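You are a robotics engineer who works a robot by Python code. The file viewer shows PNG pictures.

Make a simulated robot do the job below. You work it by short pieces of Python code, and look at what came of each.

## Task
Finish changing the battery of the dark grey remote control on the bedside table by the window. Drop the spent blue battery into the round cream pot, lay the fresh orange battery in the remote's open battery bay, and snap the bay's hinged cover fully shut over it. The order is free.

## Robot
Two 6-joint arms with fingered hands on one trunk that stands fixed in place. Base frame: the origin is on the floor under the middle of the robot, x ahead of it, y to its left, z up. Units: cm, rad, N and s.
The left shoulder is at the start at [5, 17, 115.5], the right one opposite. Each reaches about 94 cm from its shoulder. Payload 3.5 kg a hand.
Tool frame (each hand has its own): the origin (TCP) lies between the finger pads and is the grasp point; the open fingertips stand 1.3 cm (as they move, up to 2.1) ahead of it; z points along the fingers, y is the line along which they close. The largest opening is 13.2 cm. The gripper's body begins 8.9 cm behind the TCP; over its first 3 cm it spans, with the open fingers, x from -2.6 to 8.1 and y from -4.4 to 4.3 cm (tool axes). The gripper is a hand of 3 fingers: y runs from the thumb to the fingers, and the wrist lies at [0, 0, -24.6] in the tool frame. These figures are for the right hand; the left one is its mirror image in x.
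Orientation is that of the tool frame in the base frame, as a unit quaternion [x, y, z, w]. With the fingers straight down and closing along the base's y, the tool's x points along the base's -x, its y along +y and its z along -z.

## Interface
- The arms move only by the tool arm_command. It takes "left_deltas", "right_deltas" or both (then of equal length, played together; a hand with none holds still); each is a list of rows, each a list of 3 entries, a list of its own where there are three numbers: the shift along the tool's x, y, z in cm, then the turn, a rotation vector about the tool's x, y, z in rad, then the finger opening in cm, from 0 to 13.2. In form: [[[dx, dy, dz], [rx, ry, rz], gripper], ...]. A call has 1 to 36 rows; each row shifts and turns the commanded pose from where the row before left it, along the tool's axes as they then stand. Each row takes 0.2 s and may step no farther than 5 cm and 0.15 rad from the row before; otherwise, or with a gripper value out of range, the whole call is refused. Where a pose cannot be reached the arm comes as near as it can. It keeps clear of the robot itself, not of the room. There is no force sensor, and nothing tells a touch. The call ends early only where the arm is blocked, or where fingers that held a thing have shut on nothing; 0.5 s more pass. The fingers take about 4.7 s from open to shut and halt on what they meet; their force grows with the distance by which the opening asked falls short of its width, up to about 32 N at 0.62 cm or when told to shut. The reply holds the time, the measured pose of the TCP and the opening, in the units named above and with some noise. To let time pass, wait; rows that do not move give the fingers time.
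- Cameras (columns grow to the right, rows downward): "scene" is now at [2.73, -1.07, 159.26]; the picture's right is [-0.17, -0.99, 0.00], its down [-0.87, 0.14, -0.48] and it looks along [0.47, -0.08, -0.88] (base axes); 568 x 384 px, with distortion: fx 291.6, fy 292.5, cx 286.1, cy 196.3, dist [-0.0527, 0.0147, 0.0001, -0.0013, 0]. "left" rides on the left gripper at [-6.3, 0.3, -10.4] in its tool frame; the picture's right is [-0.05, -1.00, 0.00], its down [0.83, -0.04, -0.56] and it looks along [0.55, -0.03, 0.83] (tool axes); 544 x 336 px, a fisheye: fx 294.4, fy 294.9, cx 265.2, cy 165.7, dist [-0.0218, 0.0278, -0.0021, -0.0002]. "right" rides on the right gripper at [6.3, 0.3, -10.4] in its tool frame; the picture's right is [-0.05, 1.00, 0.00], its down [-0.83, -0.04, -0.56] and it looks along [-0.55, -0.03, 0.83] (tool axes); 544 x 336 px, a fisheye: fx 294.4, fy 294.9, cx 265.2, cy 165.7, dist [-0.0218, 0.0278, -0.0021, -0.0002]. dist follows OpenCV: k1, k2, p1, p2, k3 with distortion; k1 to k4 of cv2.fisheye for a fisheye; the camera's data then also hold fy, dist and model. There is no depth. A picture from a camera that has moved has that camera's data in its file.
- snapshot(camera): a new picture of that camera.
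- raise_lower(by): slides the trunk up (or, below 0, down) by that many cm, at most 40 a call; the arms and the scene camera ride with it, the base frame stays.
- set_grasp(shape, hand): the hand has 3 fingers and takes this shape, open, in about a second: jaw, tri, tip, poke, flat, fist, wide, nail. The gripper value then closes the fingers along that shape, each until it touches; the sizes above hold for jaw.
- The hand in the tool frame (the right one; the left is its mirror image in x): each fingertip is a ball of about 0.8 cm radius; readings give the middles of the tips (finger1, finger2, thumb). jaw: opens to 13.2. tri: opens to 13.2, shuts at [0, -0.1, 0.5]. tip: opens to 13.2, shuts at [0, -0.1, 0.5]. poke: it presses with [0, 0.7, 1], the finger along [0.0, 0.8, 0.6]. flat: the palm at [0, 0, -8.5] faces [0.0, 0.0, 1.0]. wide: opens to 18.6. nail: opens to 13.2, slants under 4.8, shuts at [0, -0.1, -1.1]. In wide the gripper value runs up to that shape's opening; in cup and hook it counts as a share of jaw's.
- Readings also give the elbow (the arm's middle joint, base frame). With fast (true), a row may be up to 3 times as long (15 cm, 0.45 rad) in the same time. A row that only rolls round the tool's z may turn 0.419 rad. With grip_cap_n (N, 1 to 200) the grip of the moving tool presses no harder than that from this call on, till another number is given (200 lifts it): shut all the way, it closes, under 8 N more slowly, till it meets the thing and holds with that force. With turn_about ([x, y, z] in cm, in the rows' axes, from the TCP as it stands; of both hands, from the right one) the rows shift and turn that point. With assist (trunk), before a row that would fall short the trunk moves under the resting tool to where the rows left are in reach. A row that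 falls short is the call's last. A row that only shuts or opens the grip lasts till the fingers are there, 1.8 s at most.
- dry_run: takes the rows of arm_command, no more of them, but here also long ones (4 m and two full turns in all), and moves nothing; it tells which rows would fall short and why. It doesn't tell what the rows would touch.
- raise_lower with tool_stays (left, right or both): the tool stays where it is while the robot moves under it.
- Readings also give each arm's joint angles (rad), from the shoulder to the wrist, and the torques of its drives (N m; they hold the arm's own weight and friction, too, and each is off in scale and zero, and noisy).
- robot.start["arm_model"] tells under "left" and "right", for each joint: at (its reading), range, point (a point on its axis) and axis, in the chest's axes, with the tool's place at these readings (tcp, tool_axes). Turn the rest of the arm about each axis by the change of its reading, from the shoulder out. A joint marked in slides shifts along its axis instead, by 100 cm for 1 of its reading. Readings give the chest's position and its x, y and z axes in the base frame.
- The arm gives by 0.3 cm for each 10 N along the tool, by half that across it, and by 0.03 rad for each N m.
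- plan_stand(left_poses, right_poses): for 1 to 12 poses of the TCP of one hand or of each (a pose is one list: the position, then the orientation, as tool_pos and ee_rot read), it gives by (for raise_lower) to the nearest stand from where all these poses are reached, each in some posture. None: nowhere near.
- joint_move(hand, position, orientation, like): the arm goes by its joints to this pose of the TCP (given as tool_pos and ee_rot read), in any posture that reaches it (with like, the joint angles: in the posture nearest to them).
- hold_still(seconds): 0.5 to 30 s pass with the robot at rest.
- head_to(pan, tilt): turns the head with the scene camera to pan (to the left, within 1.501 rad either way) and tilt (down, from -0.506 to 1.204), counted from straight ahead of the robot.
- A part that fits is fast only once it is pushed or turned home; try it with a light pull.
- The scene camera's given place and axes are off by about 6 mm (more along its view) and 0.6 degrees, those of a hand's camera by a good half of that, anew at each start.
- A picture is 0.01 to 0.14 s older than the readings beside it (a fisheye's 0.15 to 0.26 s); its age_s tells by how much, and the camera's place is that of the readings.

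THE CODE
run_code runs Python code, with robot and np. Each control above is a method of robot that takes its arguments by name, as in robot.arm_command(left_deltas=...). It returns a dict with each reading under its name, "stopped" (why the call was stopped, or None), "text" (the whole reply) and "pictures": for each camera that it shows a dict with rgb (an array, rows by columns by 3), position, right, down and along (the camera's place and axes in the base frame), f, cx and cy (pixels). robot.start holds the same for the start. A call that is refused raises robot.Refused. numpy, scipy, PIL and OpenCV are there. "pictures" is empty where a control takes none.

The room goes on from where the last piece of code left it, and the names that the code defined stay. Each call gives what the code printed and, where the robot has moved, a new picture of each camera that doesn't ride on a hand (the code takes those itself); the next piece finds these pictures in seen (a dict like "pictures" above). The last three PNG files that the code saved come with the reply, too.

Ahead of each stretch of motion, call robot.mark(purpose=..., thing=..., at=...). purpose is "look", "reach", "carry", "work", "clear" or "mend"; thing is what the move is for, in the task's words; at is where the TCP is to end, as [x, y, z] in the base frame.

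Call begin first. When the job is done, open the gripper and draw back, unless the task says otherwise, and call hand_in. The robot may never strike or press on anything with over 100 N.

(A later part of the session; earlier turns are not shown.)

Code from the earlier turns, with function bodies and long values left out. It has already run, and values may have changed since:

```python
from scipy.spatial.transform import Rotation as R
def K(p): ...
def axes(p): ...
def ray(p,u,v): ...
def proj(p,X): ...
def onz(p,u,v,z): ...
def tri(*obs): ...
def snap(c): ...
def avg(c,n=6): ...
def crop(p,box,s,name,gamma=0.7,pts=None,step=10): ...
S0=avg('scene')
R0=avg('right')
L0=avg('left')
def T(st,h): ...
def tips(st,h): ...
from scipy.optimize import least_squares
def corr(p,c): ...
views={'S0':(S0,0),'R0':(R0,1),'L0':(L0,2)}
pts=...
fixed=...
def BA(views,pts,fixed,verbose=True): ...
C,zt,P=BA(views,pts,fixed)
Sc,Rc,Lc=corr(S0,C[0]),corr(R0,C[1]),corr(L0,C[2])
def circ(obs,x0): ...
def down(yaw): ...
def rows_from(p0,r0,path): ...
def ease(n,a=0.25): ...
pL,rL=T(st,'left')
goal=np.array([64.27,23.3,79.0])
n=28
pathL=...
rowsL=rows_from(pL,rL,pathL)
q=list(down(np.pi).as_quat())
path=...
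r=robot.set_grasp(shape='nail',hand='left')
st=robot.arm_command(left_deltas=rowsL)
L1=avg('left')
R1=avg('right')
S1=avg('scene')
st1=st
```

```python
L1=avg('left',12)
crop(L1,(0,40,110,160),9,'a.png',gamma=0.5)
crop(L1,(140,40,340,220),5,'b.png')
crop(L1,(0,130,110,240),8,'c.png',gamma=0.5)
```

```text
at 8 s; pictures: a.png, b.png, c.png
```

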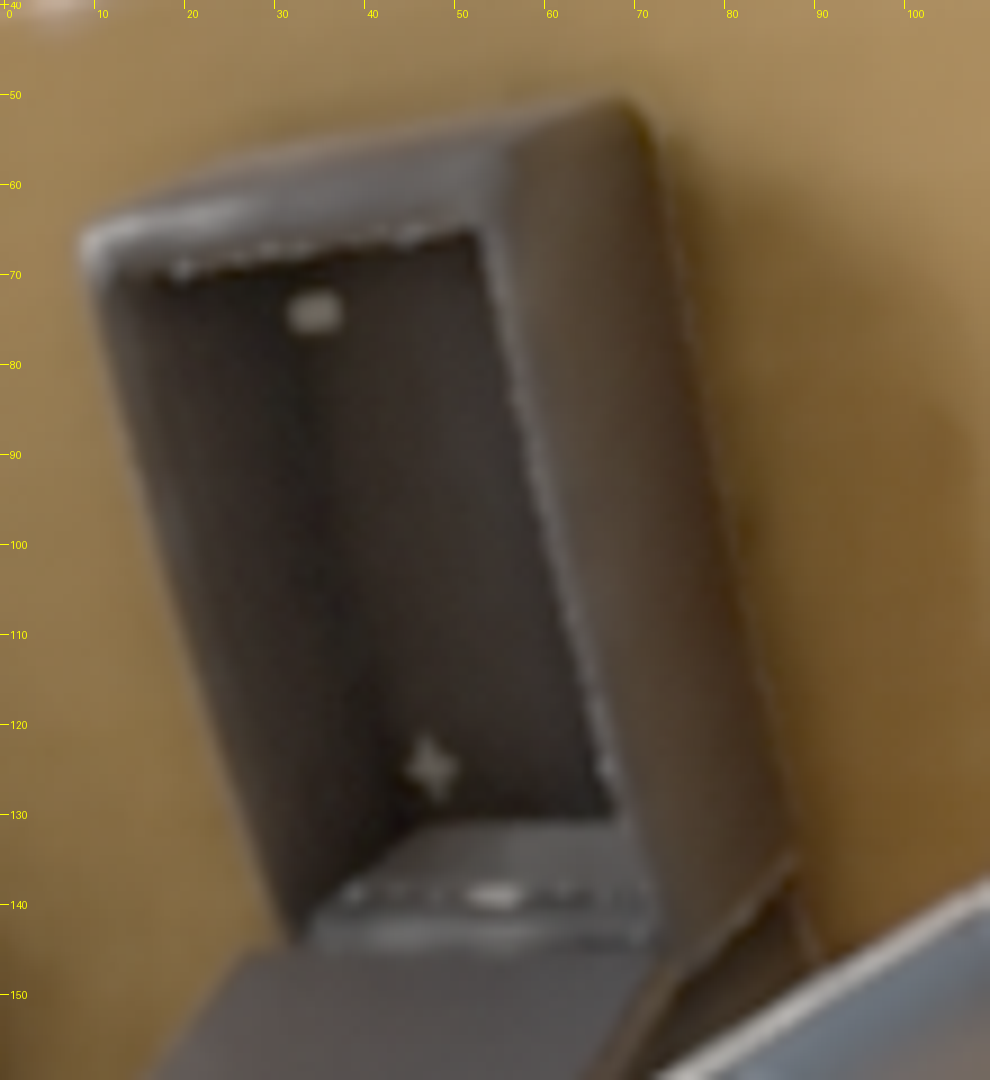

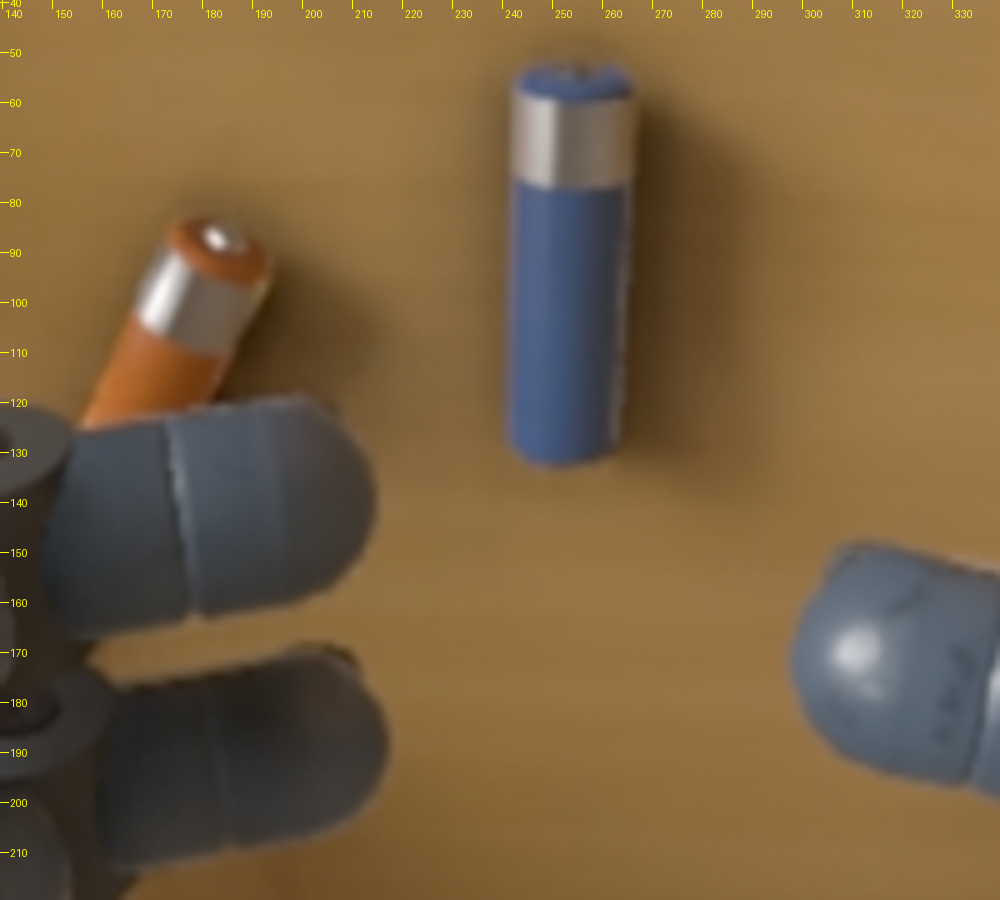

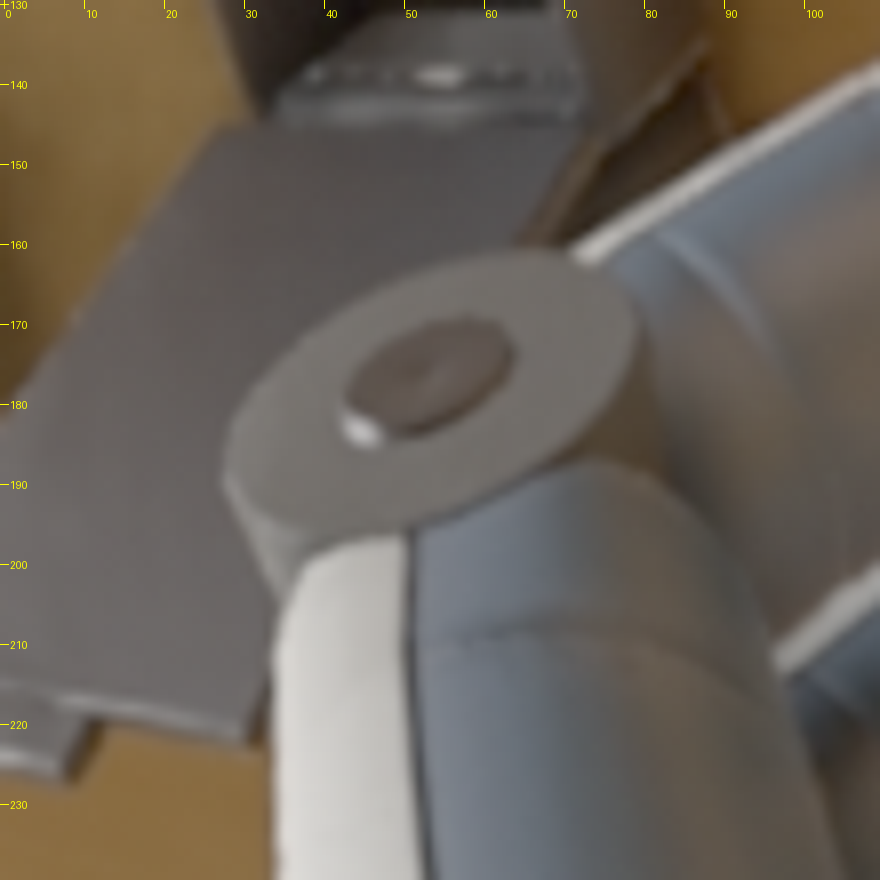

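```python
views['L1']=(L1,2)
pts['FL'][1]['L1']=(430,36.5)
pts['ctl'][1]['L1']=(30.5,222)
pts['minus']=([62,6.5,72.3],{'L1':(34.5,74.3),'L0':(466,15)},None)
pts['plus']=([66,6.5,72.3],{'L1':(47.5,124.7),'S0':(237.3,158.3)},None)
pts['bnub']=([61.7,23.3,72.7],{'L1':(255,54.2),'R0':(479.5,21.8)},0.71)
pts['onub']=([63.9,18.8,72.7],{'L1':(184.3,87.5),'R0':(457.6,30.5)},0.71)
pts['inl']=([61.5,10,74],{'L1':(52.8,65.3),'R0':(415.3,10.3),'L0':(455.3,15.5)},None)
t1=tips(st1,'left')
fixed+= [('L1',t1[0],(193.5,140),2.5),('L1',t1[1],(199,188.7),2.5),('L1',t1[2],(320,172),2.5)]
C,zt,P=BA(views,pts,fixed)
Sc,Rc,Lc=corr(S0,C[0]),corr(R0,C[1]),corr(L1,C[2])
A,B=onz(Lc,254.5,55.5,zt+.71),onz(Lc,252,127,zt+.71); print(A,B,(A+B)/2,np.linalg.norm(A-B),np.degrees(np.arctan2(*(B-A)[1::-1])))
print('width',np.linalg.norm(onz(Lc,241.5,100,zt+.71)-onz(Lc,265,100,zt+.71)))
for n,a,b in [('blue',(479.6,22),(475.4,51.5)),('orange',(457.3,31),(443,56.3))]:
    A,B=onz(Rc,*a,zt+.71),onz(Rc,*b,zt+.71); print(n,A,B,(A+B)/2,np.linalg.norm(A-B),np.degrees(np.arctan2(*(B-A)[1::-1])))
A,B=onz(Lc,183.5,89.3,zt+.71),onz(Lc,167.5,122,zt+.71); print(A,B,np.degrees(np.arctan2(*(B-A)[1::-1])))
```

```text
cost 14.576265812879496 56
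[[-0.04  0.17  0.44]
 [ 0.11  0.2  -0.2 ]
 [ 0.39 -0.13 -0.04]] [[-0.64 -0.3  -0.08]
 [-0.07 -0.21 -0.11]
 [-0.3   0.15  0.28]]
zt 72.03292641049077 0.16453937115942957
blue [64.11 23.15 72.73] [0.12 0.14 0.17]
orange [65.99 17.63 72.74] [0.12 0.13 0.17]
FR [ 59.2  -14.04  72.03] [0.16 0.22 0.17]
FL [59.23 34.32 72.03] [0.06 0.11 0.17]
BR [ 98.41 -14.17  72.03] [0.29 0.18 0.17]
bnr [60.94  5.55 73.71] [0.09 0.09 0.17]
bnl [60.98 10.47 73.96] [0.09 0.09 0.17]
ctl [68.39 10.54 80.77] [0.08 0.08 0.1 ]
ctr [68.5   5.65 80.61] [0.15 0.19 0.38]
hl [67.18 10.36 74.15] [0.14 0.21 0.4 ]
hr [67.33  5.61 74.18] [0.15 0.18 0.43]
red [77.48  7.05 74.64] [0.28 0.23 0.53]
knob [88.43  3.83 76.77] [0.59 0.27 0.72]
minus [62.26  6.7  72.32] [0.14 0.52 0.56]
plus [66.46  6.73 72.38] [0.14 0.21 0.25]
bnub [61.62 23.13 72.74] [0.06 0.05 0.17]
onub [63.75 18.84 72.74] [0.07 0.06 0.16]
inl [61.43 10.11 73.93] [0.07 0.09 0.13]
[61.7  23.11 72.74] [66.38 23.1  72.74] [64.04 23.11 72.74] 4.684233076334451 -0.025574533401332967
width 1.4423180658348538
blue [61.63 23.15 72.74] [66.66 23.16 72.74] [64.14 23.16 72.74] 5.0223429184246315 0.09806393940659927
orange [63.75 18.76 72.74] [68.15 16.59 72.74] [65.95 17.67 72.74] 4.904874088626065 -26.267286639034342
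[63.88 18.79 72.74] [66.16 17.5  72.74] -29.37934939064264
at 8 s; pictures: none, as the robot has not moved
```

```python
def tool_plane(p,st,h,u,v,ax,val):
    o,d=ray(p,u,v); P0,r=T(st,h); o=r.inv().apply(o-P0); d=r.inv().apply(d)
    return o+d*(val-o[ax])/d[ax]
for n,uv,x in [('f1 tip',(193.5,140),-1.22),('f1 nail',(203,119),-1.6),('f2 tip',(199,188.7),1.2),('f2 nail',(209,169),0.8),('f1 dip',(132,130),-2.2),('f2 dip',(144,181.5),0.22),('f1 pip',(53,176.5),-2.3),('th tip',(320,172),0),('th nail',(307,149),-0.4),('th dip',(377.5,163.5),-1.05),('th pip',(447,215),-1.15)]:
    print(n,tool_plane(Lc,st1,'left',*uv,0,x))
crop(S1,(165,120,225,185),14,'a.png')
```

```text
f1 tip [-1.22  2.34 -1.33]
f1 nail [-1.6   2.14 -0.34]
f2 tip [ 1.2   2.36 -1.11]
f2 nail [ 0.8   2.04 -0.24]
f1 dip [-2.2   4.14 -2.48]
f2 dip [ 0.22  4.3  -2.07]
f1 pip [-2.3   5.48 -5.31]
th tip [ 0.   -2.45 -1.3 ]
th nail [-0.4  -2.01 -0.28]
th dip [-1.05 -4.3  -2.15]
th pip [-1.15 -5.78 -5.01]
at 8 s; pictures: a.png
```

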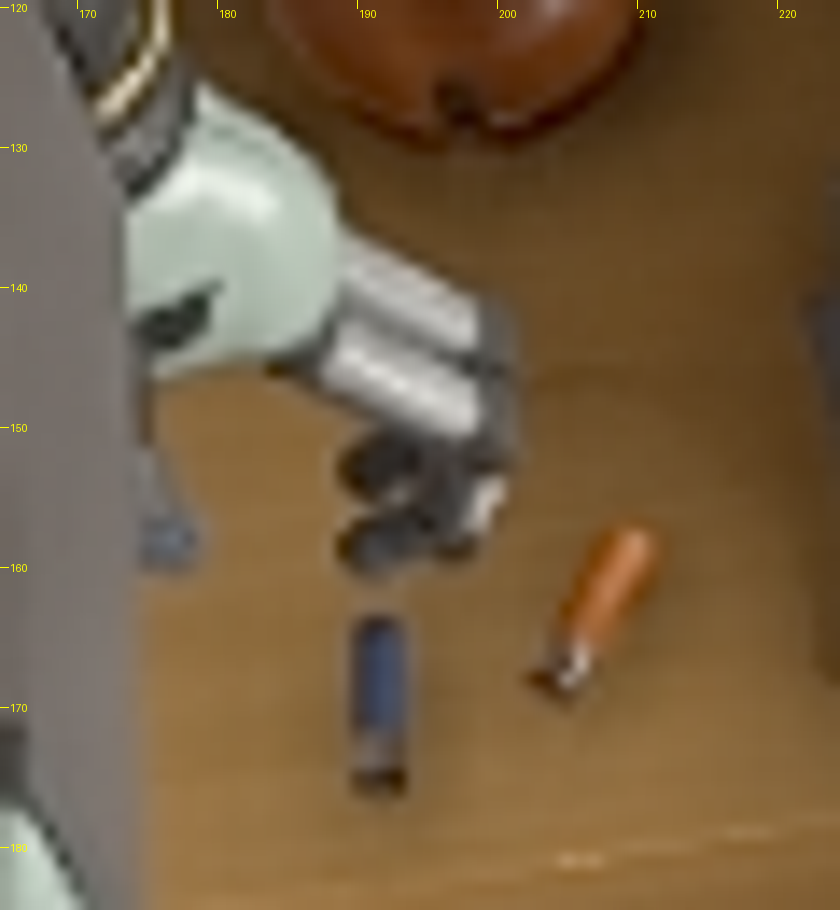

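```python
def seg(p0,r0,p1,r1,n,g0,g1=None,a=0.3):
    g1=g0 if g1 is None else g1
    rv=(r1*r0.inv()).as_rotvec(); p0=np.array(p0,float);p1=np.array(p1,float)
    return [(p0+(p1-p0)*s,R.from_rotvec(rv*s)*r0,g1) for s in ease(n,a)]
def brief(st,h='left'):
    print(st['stopped'],st['time_s'],st[h+'_tool_pos'],st[h+'_ee_rot'],'gap',st[h+'_finger_gap'],st[h+'_fingertips'],'tq',st[h+'_joint torques'])
def goL(path,**kw):
    global st
    p,r=T(st,'left'); st=robot.arm_command(left_deltas=rows_from(p,r,path),**kw); brief(st); return st
rb=R.from_euler('x',np.radians(-7))*down(np.pi)
p,r=T(st,'left')
goL(seg(p,r,[64.13,23.0,73.8],rb,6,2.45))
L2=avg('left');st2=st;Lc2=corr(L2,C[2])
tp=tips(st,'left');print(tp)
crop(L2,(120,60,400,240),4,'a.png',pts=proj(Lc2,np.vstack([tp,P['bnub'],P['onub'],[66.6,23.12,72.74]])))
```

```text
None 9.2 [64.3, 22.95, 73.97] [0.998, 0.0, 0.0, 0.062] gap 2.42 [[-1.15, 2.02, -1.08], [1.18, 2.02, -1.11], [-0.04, -2.13, -1.21]] tq [0.32, 14.14, -0.14, -7.38, 0.2, 0.08, -0.05]
[[63.15 21.08 75.29]
 [65.48 21.08 75.32]
 [64.26 25.21 74.91]]
at 9 s; pictures: scene, a.png
```

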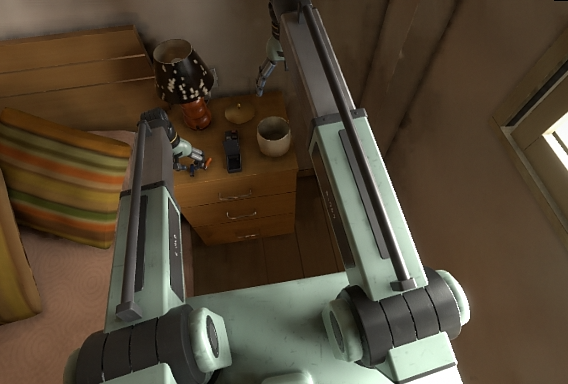

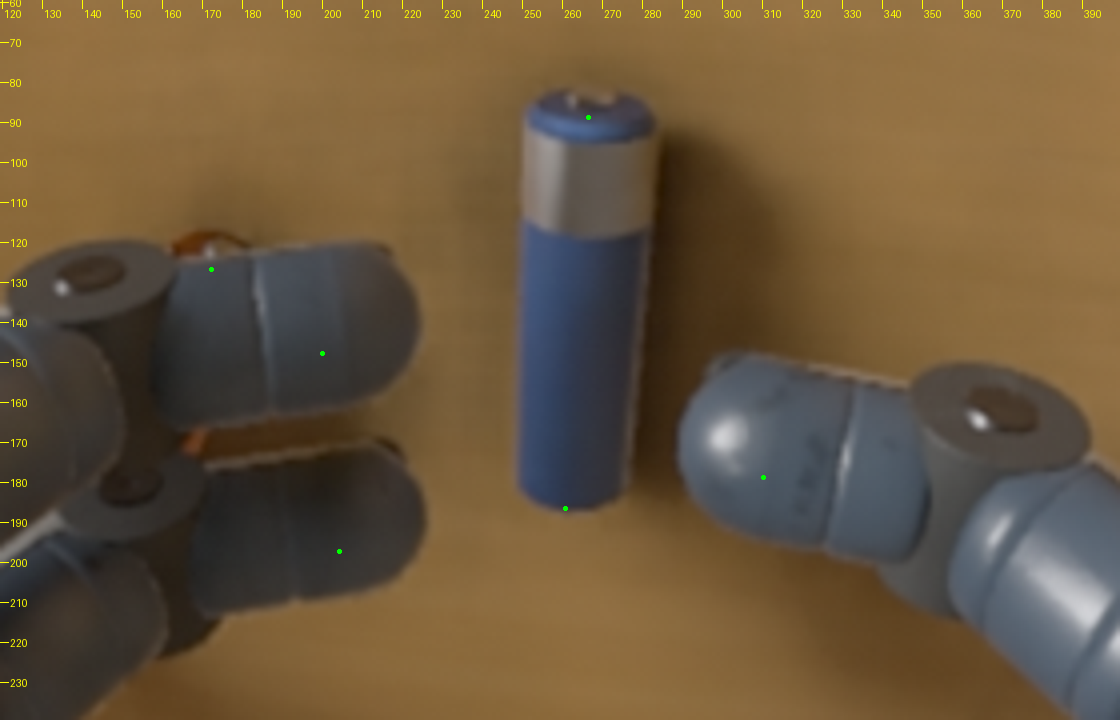

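```python
ps=[snap('left') for _ in range(12)]
print(np.std([p['position'] for p in ps],0),np.mean([p['position'] for p in ps],0),np.std([p['along'] for p in ps],0)*100)
for p,s in [(L0,robot.start),(L1,st1),(L2,st2)]:
    P0,r=T(s,'left'); print(r.inv().apply(p['position']-P0), np.round(r.inv().apply(axes(p)),4).tolist())
print(tri((Lc,255.3,54.2),(Lc2,267.3,84.5)))
print(tri((Lc,254.2,77.3),(Lc2,265.3,119.3)))
print(onz(Lc2,267,86,72.74),onz(Lc2,264.5,150,72.74),onz(Lc2,263,180,72.74))
```

```text
[0. 0. 0.] [57.84 23.86 84.13] [0. 0. 0.]
[ -6.21   0.34 -10.47] [[-0.0509, -0.9987, 0.0002], [0.8313, -0.0424, -0.5541], [0.5535, -0.028, 0.8324]]
[ -6.25   0.42 -10.53] [[-0.0511, -0.9987, -0.0002], [0.8303, -0.0425, -0.5557], [0.555, -0.0286, 0.8313]]
[ -6.46   0.35 -10.19] [[-0.0527, -0.9986, 0.0001], [0.8298, -0.0439, -0.5561], [0.5554, -0.0293, 0.8311]]
(array([61.84, 23.09, 71.59]), [0.05, 0.05])
(array([63.14, 23.13, 72.42]), [0.0, 0.0])
[61.5  23.15 72.74] [64.51 23.19 72.74] [66.19 23.2  72.74]
at 9 s; pictures: none, as the robot has not moved
```

```python
from scipy.ndimage import map_coordinates
def prof(p,v,u0,u1):
    a=np.array(p['rgb'],float)[v-2:v+3,u0:u1].mean(0); return a
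np.set_printoptions(linewidth=200)
for p,v,u0,u1 in [(L1,85,236,272),(L1,120,236,272),(L2,128,244,288),(L2,175,244,288)]:
    a=prof(p,v,u0,u1); print(v,u0); print(np.round(a[:,0]).astype(int)); print(np.round(a[:,2]).astype(int)); 
print(L1['position'],L2['position'])
R2=avg('right');S2=avg('scene')
crop(R2,(420,0,544,100),8,'b.png',pts=proj(corr(R2,C[1]),tips(st,'left')))
crop(S2,(165,130,225,190),14,'c.png',pts=proj(corr(S2,C[0]),tips(st,'left')))
crop(L2,(0,0,544,336),2,'a.png',pts=proj(Lc2,np.array([P[k] for k in ['FL','inl','plus','minus','ctl','bnub']])),step=20)
```

```text
85 236
[95 91 89 86 83 81 80 66 53 50 51 52 52 48 42 39 38 37 35 34 33 32 31 30 29 28 29 31 38 45 42 37 39 41 42 44]
[ 32  31  30  30  34  51  77  90  95 100 102 102 100  97  91  86  83  79  73  68  62  56  50  44  39  36  34  32  31  30  18   9   8   8   9   9]
120 236
[91 89 87 84 79 73 64 51 46 45 44 43 42 40 38 36 35 34 33 32 31 30 30 29 30 35 47 53 49 43 43 46 48 49 51 54]
[ 30  29  29  32  43  65  86  95  99 100 100  98  95  92  87  83  78  73  67  60  54  48  42  38  35  35  40  37  24  13  10  10  11  12  13  13]
128 244
[79 79 78 77 74 71 63 52 43 39 38 37 35 34 33 31 30 30 29 28 28 28 28 27 27 26 26 25 24 23 22 22 21 22 23 29 36 39 28 22 23 24 26 27]
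[26 26 26 27 34 52 71 84 89 90 88 85 83 81 79 76 73 71 68 65 62 59 56 53 50 46 42 39 36 33 31 29 28 27 26 26 28 26 12  4  4  5  5  5]
175 244
[91 91 92 90 84 66 47 37 32 29 28 26 25 24 24 23 23 22 22 23 24 24 24 25 25 25 25 25 25 26 29 36 43 42 34 30 30 30 31 32 33 34 35 35]
[29 29 31 39 52 61 67 71 71 68 65 63 60 56 54 50 48 45 42 40 38 36 35 34 33 31 30 29 28 27 26 28 28 22 11  5  5  5  6  6  6  7  7  9]
[57.98 23.07 89.69] [57.84 23.86 84.13]
at 9 s; pictures: b.png, c.png, a.png
```

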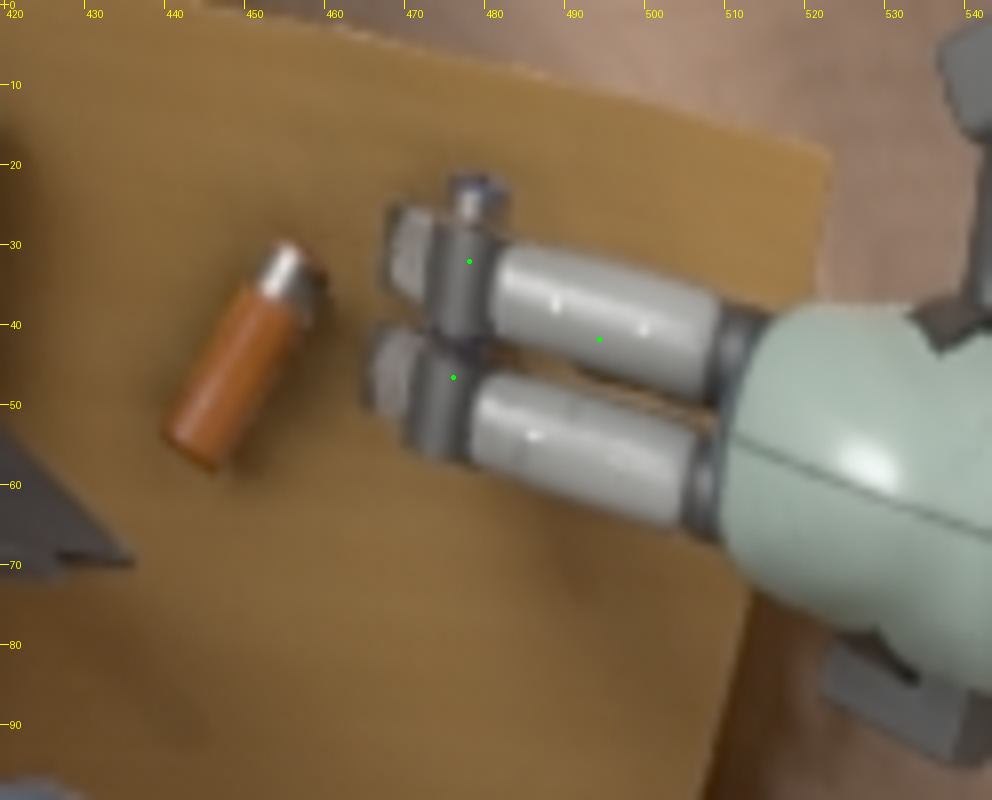

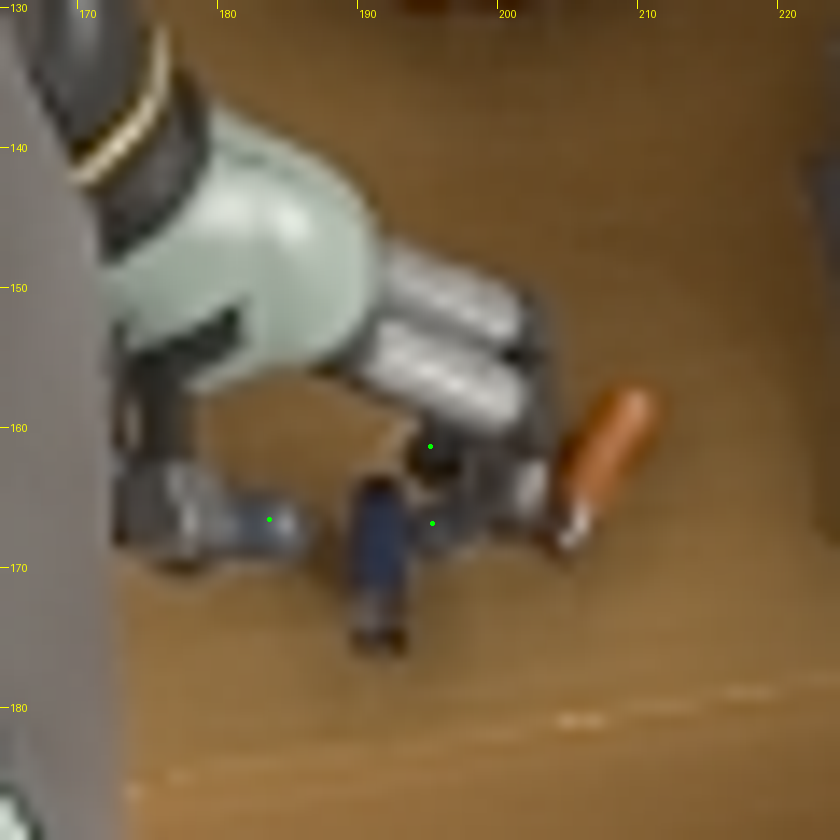

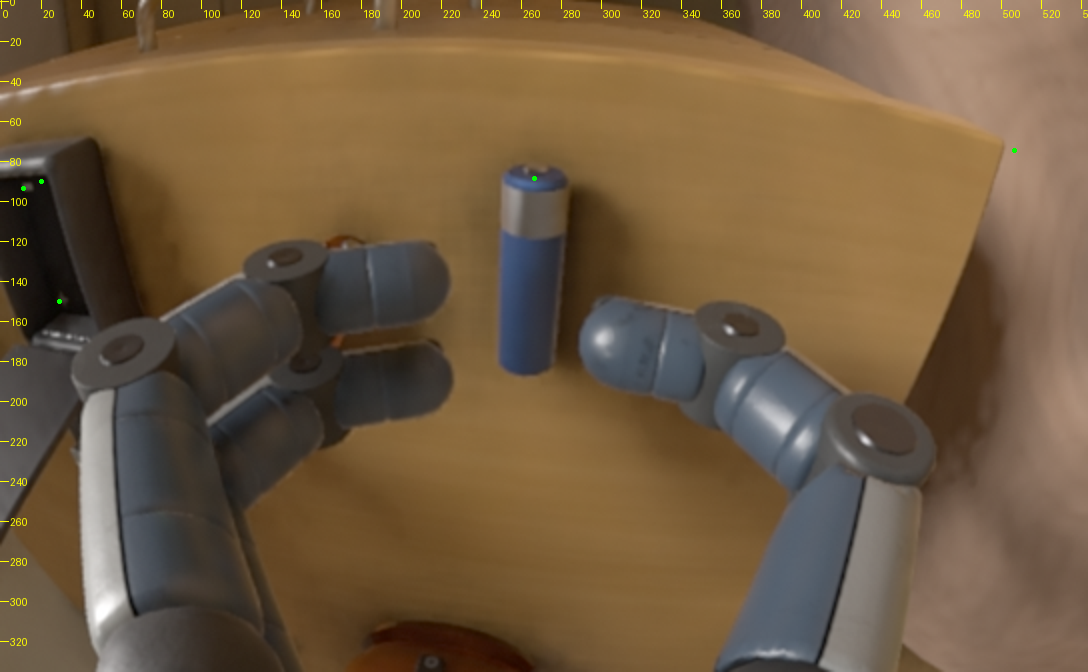

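```python
CAM_T=np.array([-6.3,0.33,-10.42]); CAM_A=R.from_matrix(np.array([[-0.0515,-0.9987,0],[0.8305,-0.0429,-0.5553],[0.5546,-0.0286,0.8316]])).as_matrix()
def fuse(p,s):
    q=dict(p);P0,r=T(s,'left'); q['position']=(np.array(p['position'])+P0+r.apply(CAM_T))/2
    A=R.from_matrix((axes(p)+r.apply(CAM_A))/2).as_matrix(); q['right'],q['down'],q['along']=A; return q
def tcp_of(p):
    r=R.from_matrix(axes(p).T@CAM_A); return p['position']-r.apply(CAM_T),r
def toolcam(p):
    q=dict(p); q['position']=CAM_T; q['right'],q['down'],q['along']=CAM_A; return q
TC=toolcam(L0)
views['L0']=(fuse(L0,robot.start),2);views['L1']=(fuse(L1,st1),2);views['L2']=(fuse(L2,st2),2)
pts['FL'][1]['L2']=(500.7,71.8); pts['inl'][1]['L2']=(22.5,87); pts['bnub'][1]['L2']=(267.3,84.5); pts['plus'][1]['L2']=(31,149); pts['minus'][1]['L2']=(13,92.5)
fixedS=[f for f in fixed if f[0] in('S0','R0')]
t2=tips(st2,'left'); fixedS+=[('S0',t2[2],(184,166.8),0.8),('S0',t2[1],(195.3,162.3),0.8)]
ft=lambda s,i:np.array(s['left_fingertips'][i])
fixedT=[(ft(robot.start,0),(98,120.5)),(ft(robot.start,1),(108,162.5)),(ft(robot.start,2),(414.5,155.5)),(ft(st1,0),(193.5,140)),(ft(st1,1),(199,188.7)),(ft(st1,2),(320,172)),(ft(st2,0),(203.5,140.5)),(ft(st2,1),(207.5,189.3)),(ft(st2,2),(311.5,171.5))]
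def BA2(verbose=True):
    names=list(pts); vn=[k for k in views if views[k][1]==2]; nv=len(vn)
    def un(x): return x[:18].reshape(3,6),x[18],x[19:19+6*nv].reshape(-1,6),x[19+6*nv:].reshape(-1,3)
    sig=np.array([[.4,.4,.7,.007,.007,.007]]+[[.22,.22,.35,.004,.004,.004]]*2); sv=np.array([.08]*3+[.002]*3)
    def mk(C,D):
        N={k:(corr(p,D[vn.index(k)]) if k in vn else p) for k,(p,i) in views.items()}
        return N,{k:corr(N[k],C[views[k][1]]) for k in N}
    def res(x):
        C,zt,D,P=un(x); r=list((C/sig).ravel())+list((D/sv).ravel()); N,V=mk(C,D)
        for n,X in zip(names,P):
            for k,uv in pts[n][1].items(): r+=list((proj(V[k],X)[0]-uv)/0.7)
            if pts[n][2] is not None: r.append((X[2]-zt-pts[n][2])/0.05)
        for k,X,uv,s in fixedS: r+=list((proj(V[k],X)[0]-uv)/s)
        tc=corr(TC,C[2])
        for X,uv in fixedT: r+=list((proj(tc,X)[0]-uv)/2.)
        return np.array(r)
    x0=np.r_[np.zeros(18),72,np.zeros(6*nv),np.array([pts[n][0] for n in names],float).ravel()]
    s=least_squares(res,x0,x_scale=np.r_[sig.ravel(),1,np.tile(sv,nv),np.ones(3*len(names))])
    C,zt,D,P=un(s.x); sd=np.sqrt(np.diag(np.linalg.inv(s.jac.T@s.jac))); N,V=mk(C,D)
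    if verbose:
        print('cost',s.cost,len(s.fun)-len(x0)); print(C[2,:3],np.degrees(C[2,3:])); print('zt',zt,sd[18])
        for n,X,e in zip(names,P,sd[19+6*nv:].reshape(-1,3)): print(n,X,e)
        for k in vn: print(k,tcp_of(N[k])[0])
    return C,zt,dict(zip(names,P)),N,V
C,zt,P,N,V=BA2()
for k,v,a,b in [('L1',85,241.6,265.7),('L1',120,241,263.8),('L2',128,249.3,281.6),('L2',175,248.3,277.3)]:
    A,B=onz(V[k],a,v,zt+.71),onz(V[k],b,v,zt+.71); print(k,(A+B)/2,np.linalg.norm(A-B))
```

```text
cost 16.757641042750002 76
[ 0.31 -0.05 -0.13] [-0.19  0.18  0.24]
zt 71.9675649827439 0.15909564181733793
blue [64.17 23.14 72.67] [0.14 0.16 0.17]
orange [66.05 17.63 72.67] [0.14 0.15 0.17]
FR [ 59.25 -14.18  71.97] [0.18 0.24 0.16]
FL [59.28 34.28 71.96] [0.08 0.14 0.17]
BR [ 98.55 -14.22  71.97] [0.3  0.19 0.17]
bnr [60.97  5.51 73.74] [0.1  0.11 0.19]
bnl [61.01 10.43 73.97] [0.1  0.11 0.18]
ctl [68.44 10.51 80.79] [0.1  0.09 0.11]
ctr [68.52  5.6  80.66] [0.17 0.22 0.44]
hl [67.22 10.31 74.18] [0.17 0.24 0.46]
hr [67.36  5.57 74.22] [0.17 0.21 0.5 ]
red [77.49  6.99 74.7 ] [0.33 0.27 0.6 ]
knob [88.39  3.76 76.89] [0.67 0.31 0.82]
minus [62.27  6.81 72.51] [0.1  0.27 0.25]
plus [66.53  6.74 72.45] [0.14 0.21 0.2 ]
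bnub [61.65 23.12 72.67] [0.08 0.06 0.16]
onub [63.81 18.79 72.68] [0.09 0.08 0.16]
inl [61.45 10.06 73.98] [0.08 0.1  0.12]
L0 [ 53.79  39.85 105.36]
L1 [64.37 23.44 79.21]
L2 [64.23 22.98 73.95]
L1 [63.59 23.08 72.68] 1.4536320679870556
L1 [65.95 23.08 72.68] 1.4541835440130493
L2 [63.66 23.16 72.68] 1.4510403467997923
L2 [66.24 23.16 72.68] 1.4427432959752258
at 9 s; pictures: none, as the robot has not moved
```

```python
cur=[np.array([64.23,22.98,73.95]),rb]   # best estimate of the commanded pose
def goL(path,right=None,**kw):
    global st,cur
    rows=rows_from(cur[0],cur[1],path)
    if right is not None: kw['right_deltas']=right
    st=robot.arm_command(left_deltas=rows,**kw); brief(st)
    cur=[np.array(path[-1][0],float),path[-1][1]]
    if st['stopped']: cur=list(T(st,'left'))
    return st
goL(seg(*cur,[64.2,22.98,71.85],rb,5,2.45))
L3=avg('left')
crop(L3,(120,60,400,240),4,'a.png')
print(tcp_of(L3)[0])
```

```text
None 10.4 [64.02, 22.78, 71.88] [0.998, 0.0, 0.001, 0.062] gap 2.47 [[-1.15, 2.02, -1.08], [1.18, 2.02, -1.11], [0.05, -2.19, -1.2]] tq [-0.38, 12.22, -0.21, -5.55, 0.24, 0.19, 0.01]
[64.14 22.87 71.92]
at 10 s; pictures: scene, a.png
```

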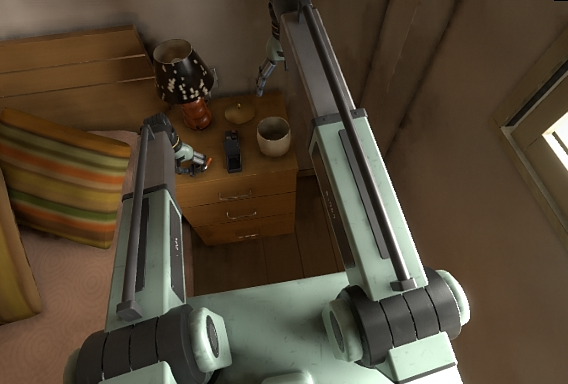

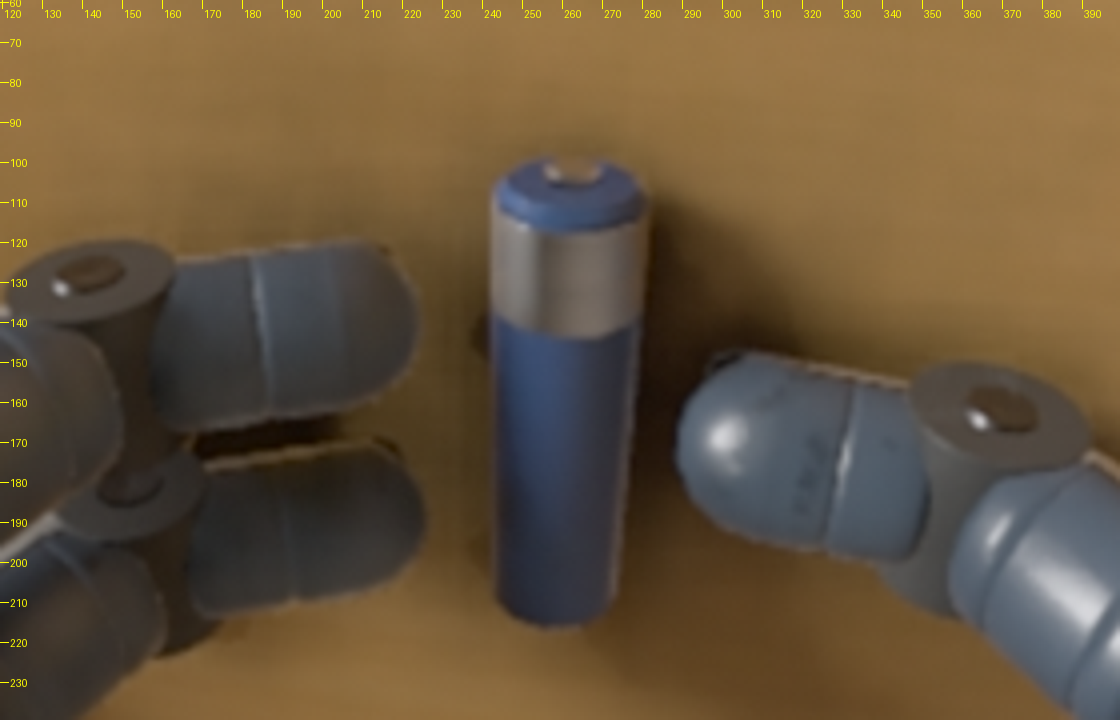

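```python
st3=st
tc=corr(TC,C[2])
for v in (150,170,200):
    a=prof(L3,v,236,286); print(v); print(np.round(a[:,0]).astype(int)); print(np.round(a[:,2]).astype(int))
def cyl(p,v,a,b,dia=1.45):
    o,d1=ray(p,a,v);_,d2=ray(p,b,v); h=np.arccos(d1@d2)/2; m=(d1+d2)/np.linalg.norm(d1+d2); return o+m*dia/2/np.sin(h)
print(cyl(tc,170,242.3,277.8))
V3=corr(fuse(L3,st3),C[2])
crop(L3,(0,0,544,336),2,'a.png',pts=proj(V3,np.array([P[k] for k in ['FL','inl','plus','minus','ctl','bnub']])),step=20)
print(proj(V3,np.array([P[k] for k in ['FL','inl','plus','minus','ctl','bnub']])))
S3=avg('scene');crop(S3,(165,130,225,190),14,'c.png')
```

```text
150
[41 40 40 38 35 32 36 39 32 26 23 24 26 27 29 30 31 32 32 33 33 33 33 33 32 32 32 32 31 30 29 28 27 26 25 24 23 22 21 22 25 32 34 26 15 13 15 15 15 16]
[10 10 11 10  9 11 23 38 44 48 52 58 63 67 71 74 76 77 78 78 78 76 74 71 68 65 62 58 54 49 45 42 39 36 33 32 30 28 27 27 28 32 31 19  6  2  3  3  3  3]
170
[41 41 41 41 40 38 37 34 27 22 19 19 20 21 23 24 25 26 27 28 29 29 30 30 30 30 30 29 29 28 27 27 26 25 24 24 24 24 27 34 38 31 20 14 14 14 14 15 15 16]
[11 11 11 11 11 12 17 22 24 27 31 36 42 47 51 54 57 59 60 61 62 62 61 60 58 55 52 49 46 43 39 36 34 32 30 29 28 27 27 31 31 22  9  3  2  3  2  3  3  3]
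200
[57 54 51 49 47 44 44 43 33 24 20 18 18 18 18 18 19 19 20 20 21 22 23 23 25 25 26 26 27 27 27 27 27 28 29 32 41 51 48 41 36 37 37 37 37 39 39 40 41 42]
[15 14 12 11 11 11 17 24 22 21 22 24 26 27 29 30 32 32 33 33 33 34 34 34 34 35 34 34 34 34 33 32 32 31 30 30 33 37 28 16  8  7  7  8  8  9  9 10 10 10]
[ 0.43 -0.15 -0.62]
[[528.15  90.13]
 [ -2.15 105.68]
 [ 14.24 166.65]
 [ -7.91 108.06]
 [-22.93 304.43]
 [264.59 106.7 ]]
at 10 s; pictures: a.png, c.png
```

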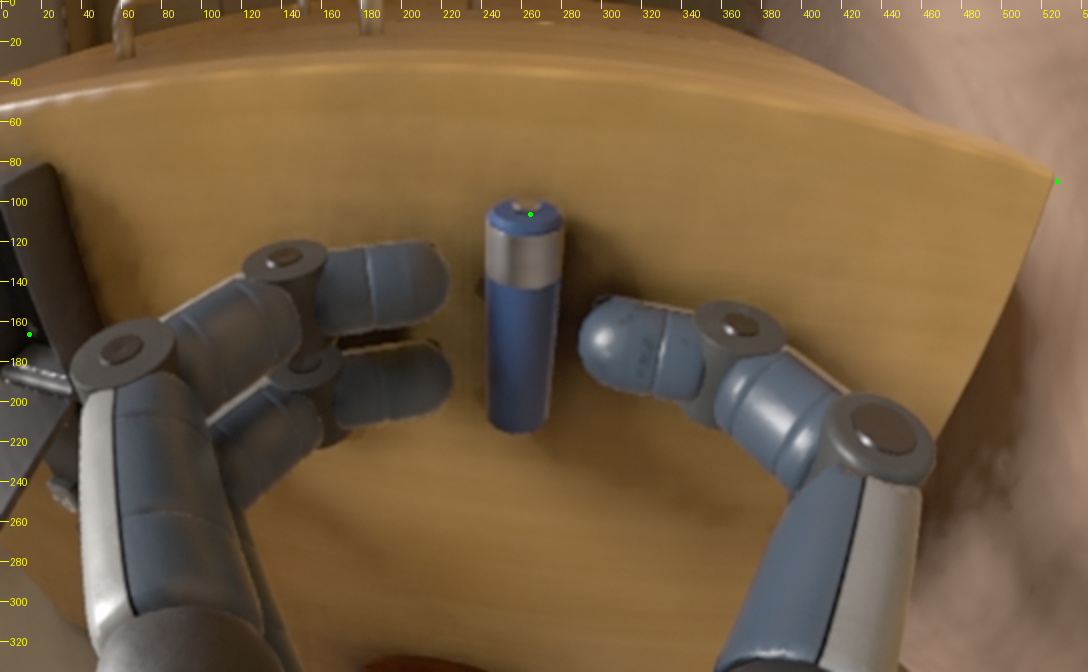

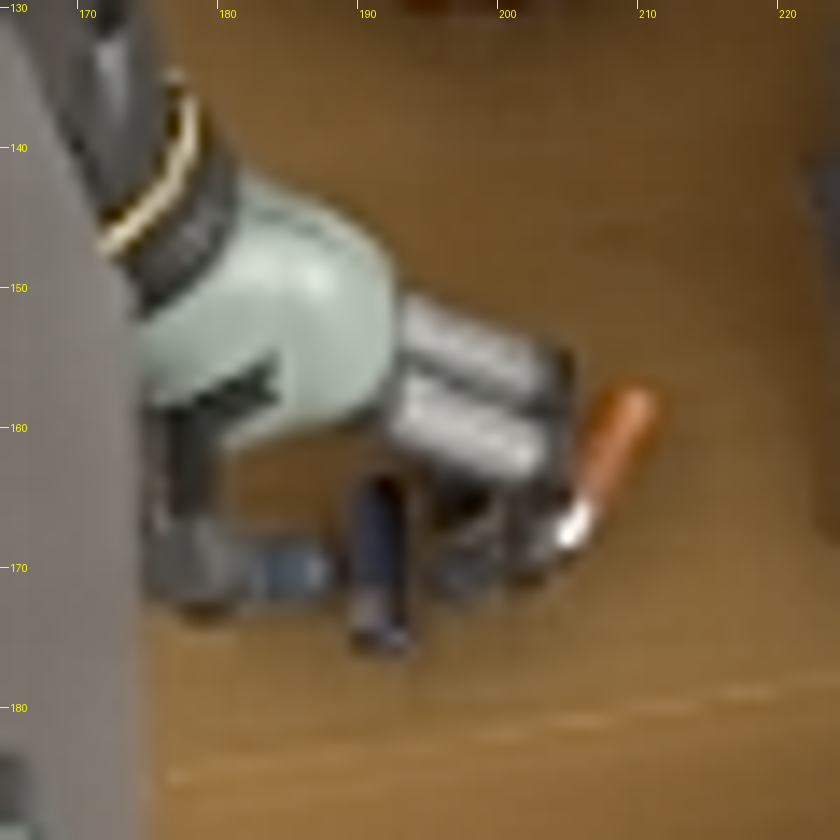

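```python
g=np.array([64.2,23.02,71.73])
goL([(g,rb,2.45),(g,rb,0),(g,rb,0),(g,rb,0)],grip_cap_n=6)
L4=avg('left',3)
crop(L4,(120,60,400,240),4,'a.png')
```

```text
None 12.0 [64.13, 22.75, 71.62] [0.998, 0.0, 0.002, 0.061] gap 1.13 [[-1.24, 1.25, -1.17], [1.25, 1.21, -1.13], [0.02, -1.51, -1.38]] tq [-0.43, 11.56, -0.2, -7.37, 0.25, -0.17, 0.0]
at 12 s; pictures: scene, a.png
```

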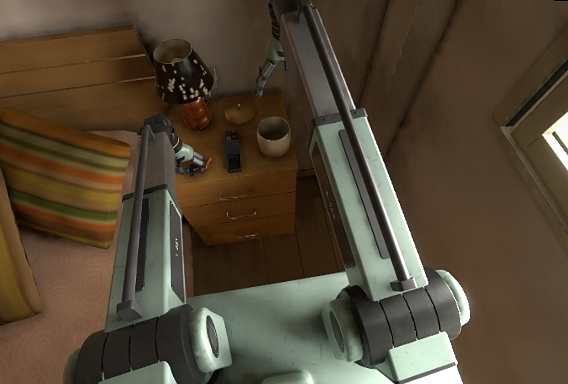

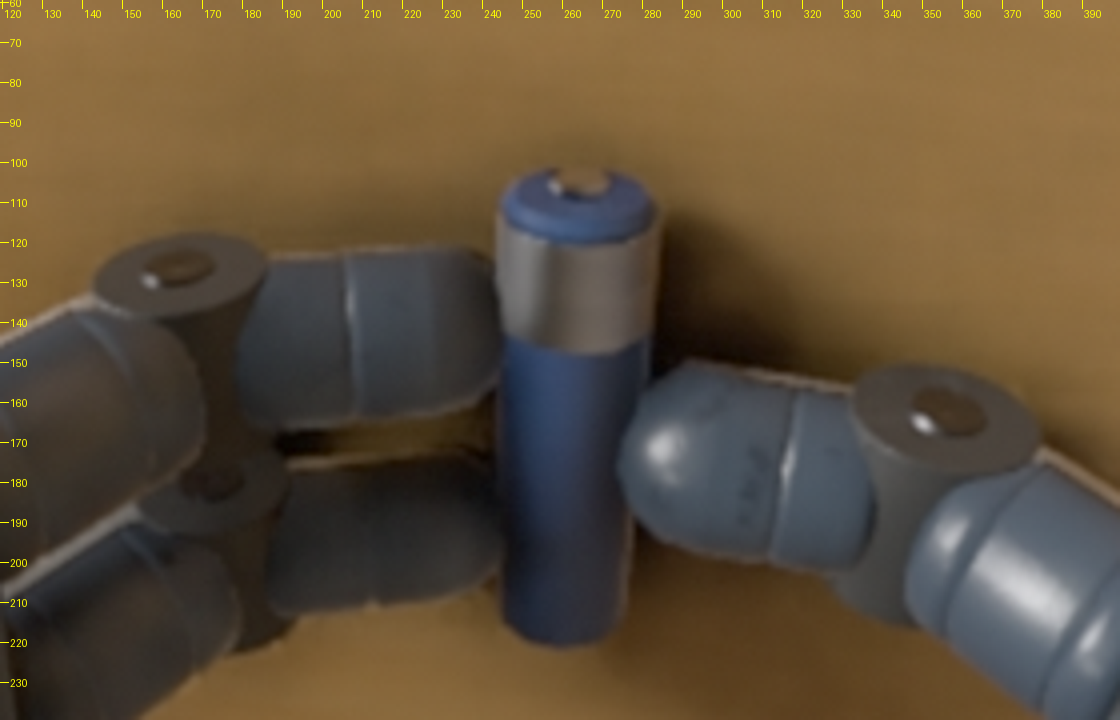

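```python
robot.mark(purpose='carry',thing='spent blue battery to the round cream pot',at=[70,-7.1,81.6])
goL([(g+[0,0,dz],rb,0) for dz in (0.5,1.3,2.1,2.9,3.7)])
L5=avg('left',3)
crop(L5,(120,60,400,240),4,'a.png')
from scipy.interpolate import CubicSpline,PchipInterpolator
def curve(wps,n,a=0.25):
    w=np.array(wps,float); d=np.r_[0,np.cumsum(np.linalg.norm(np.diff(w,axis=0),axis=1))]; f=PchipInterpolator(d/d[-1],w); s=ease(n,a); return f(s),s
def slerp(r0,r1,s): return R.from_rotvec((r1*r0.inv()).as_rotvec()*s)*r0
def sm(x): x=np.clip(x,0,1); return x*x*(3-2*x)
pot=circ([(V['S0'],257,128),(V['S0'],289,126),(V['S0'],273,115.8),(V['S0'],272,139.8),(V['R0'],252.5,80),(V['R0'],349,80),(V['R0'],301,124.5),(V['R0'],301,37)],[69,-7,82,6]);print(pot)
rp=down(np.radians(-105))
n=18
ps_,s_=curve([cur[0],[64.2,20.5,83.5],[65,12,87],[68,0,87],[69.9,-7.2,85]],n)
pathL=[(p,slerp(rb,rp,np.clip((s-0.08)/0.92,0,1)),0) for p,s in zip(ps_,s_)]
pR,rR=T(robot.start,'right')
pathR=seg(pR,rR,[50,-21,103.14],rR,10,13.2); pathR+= [pathR[-1]]*(n-10)
rowsR=rows_from(pR,rR,pathR); rowsL=rows_from(*cur,pathL)
print(max(np.linalg.norm(r[1]) for r in rowsL),max(np.linalg.norm(r[0]) for r in rowsL))
print(robot.dry_run(left_deltas=rowsL+[[[0,0,3.5],[0,0,0],0]],right_deltas=rowsR+[rowsR[-1]])['text'])
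```

```text
None 13.5 [64.13, 22.99, 75.21] [0.998, -0.001, 0.0, 0.062] gap 0.89 [[-1.24, 1.25, -1.17], [1.25, 1.21, -1.13], [-0.04, -1.45, -1.17]] tq [-0.01, 15.12, -0.17, -6.29, 0.14, -0.12, -0.02]
(array([70.04, -7.31, 82.25,  5.38]), np.float64(0.1448027114570518))
0.09948056109269794 2.9332139360668648
every row is in reach
left fingertips at the last pose, as now bent (base frame): [[70.6, -8.9, 82.4], [71.2, -6.6, 82.4], [68.3, -7.0, 82.5]]
right fingertips at the last pose, as now bent (base frame): [[48.8, -13.7, 102.7], [51.2, -13.7, 102.7], [50.0, -28.6, 102.8]]
at 13 s; pictures: scene, a.png
```

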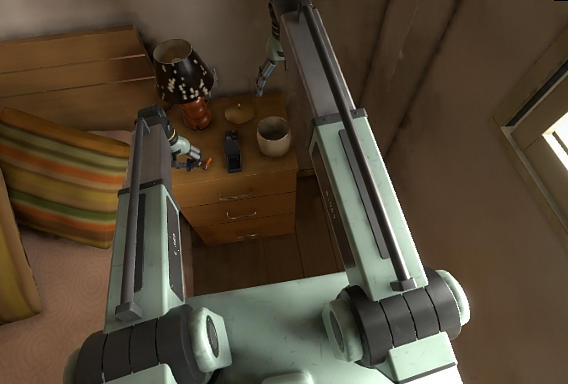

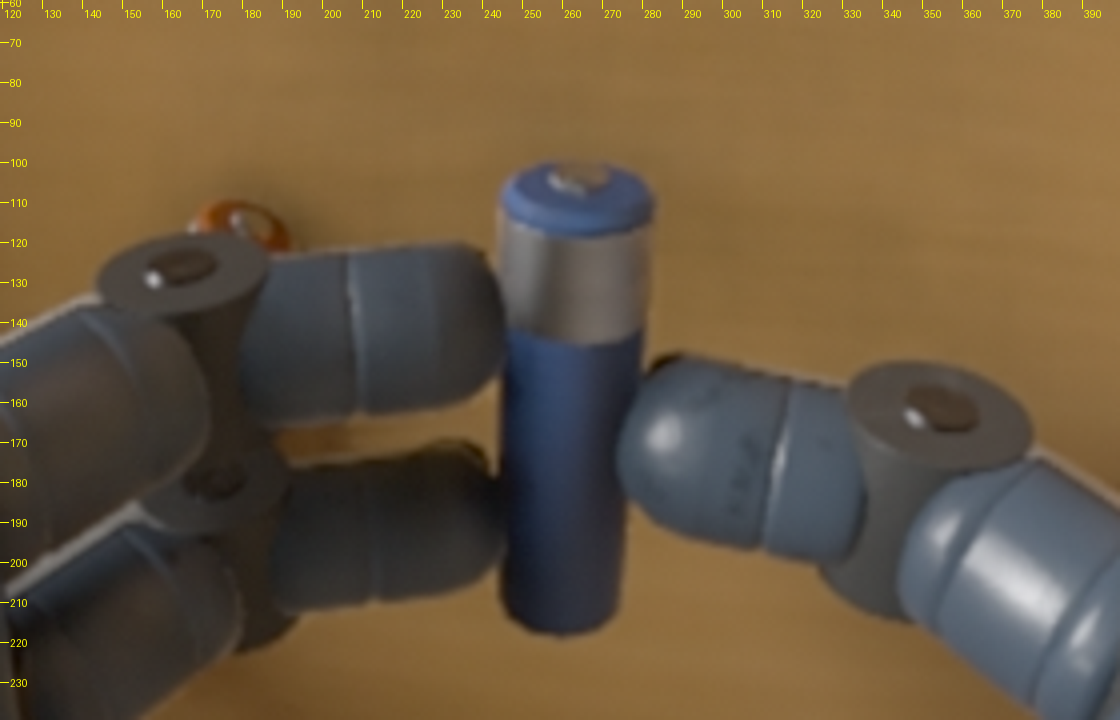

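```python
goL(pathL,right=rowsR)
L6=avg('left',4);st6=st
V6=corr(fuse(L6,st6),C[2])
th=np.linspace(0,2*np.pi,24,endpoint=False)
rim=np.c_[70.04+5.38*np.cos(th),-7.31+5.38*np.sin(th),82.25+0*th]
crop(L6,(0,0,544,336),2,'a.png',pts=proj(V6,rim),step=20)
R6=avg('right');crop(R6,(0,0,544,336),2,'b.png',pts=proj(corr(R6,C[1]),rim),step=20)
```

```text
None 18.3 [69.74, -7.52, 84.85] [0.796, 0.606, 0.0, 0.002] gap 0.86 [[-1.18, 1.16, -1.02], [1.23, 1.22, -0.98], [0.01, -1.49, -1.25]] tq [0.03, 17.01, -0.17, -2.09, 0.04, 0.02, -0.01]
at 18 s; pictures: scene, a.png, b.png
```

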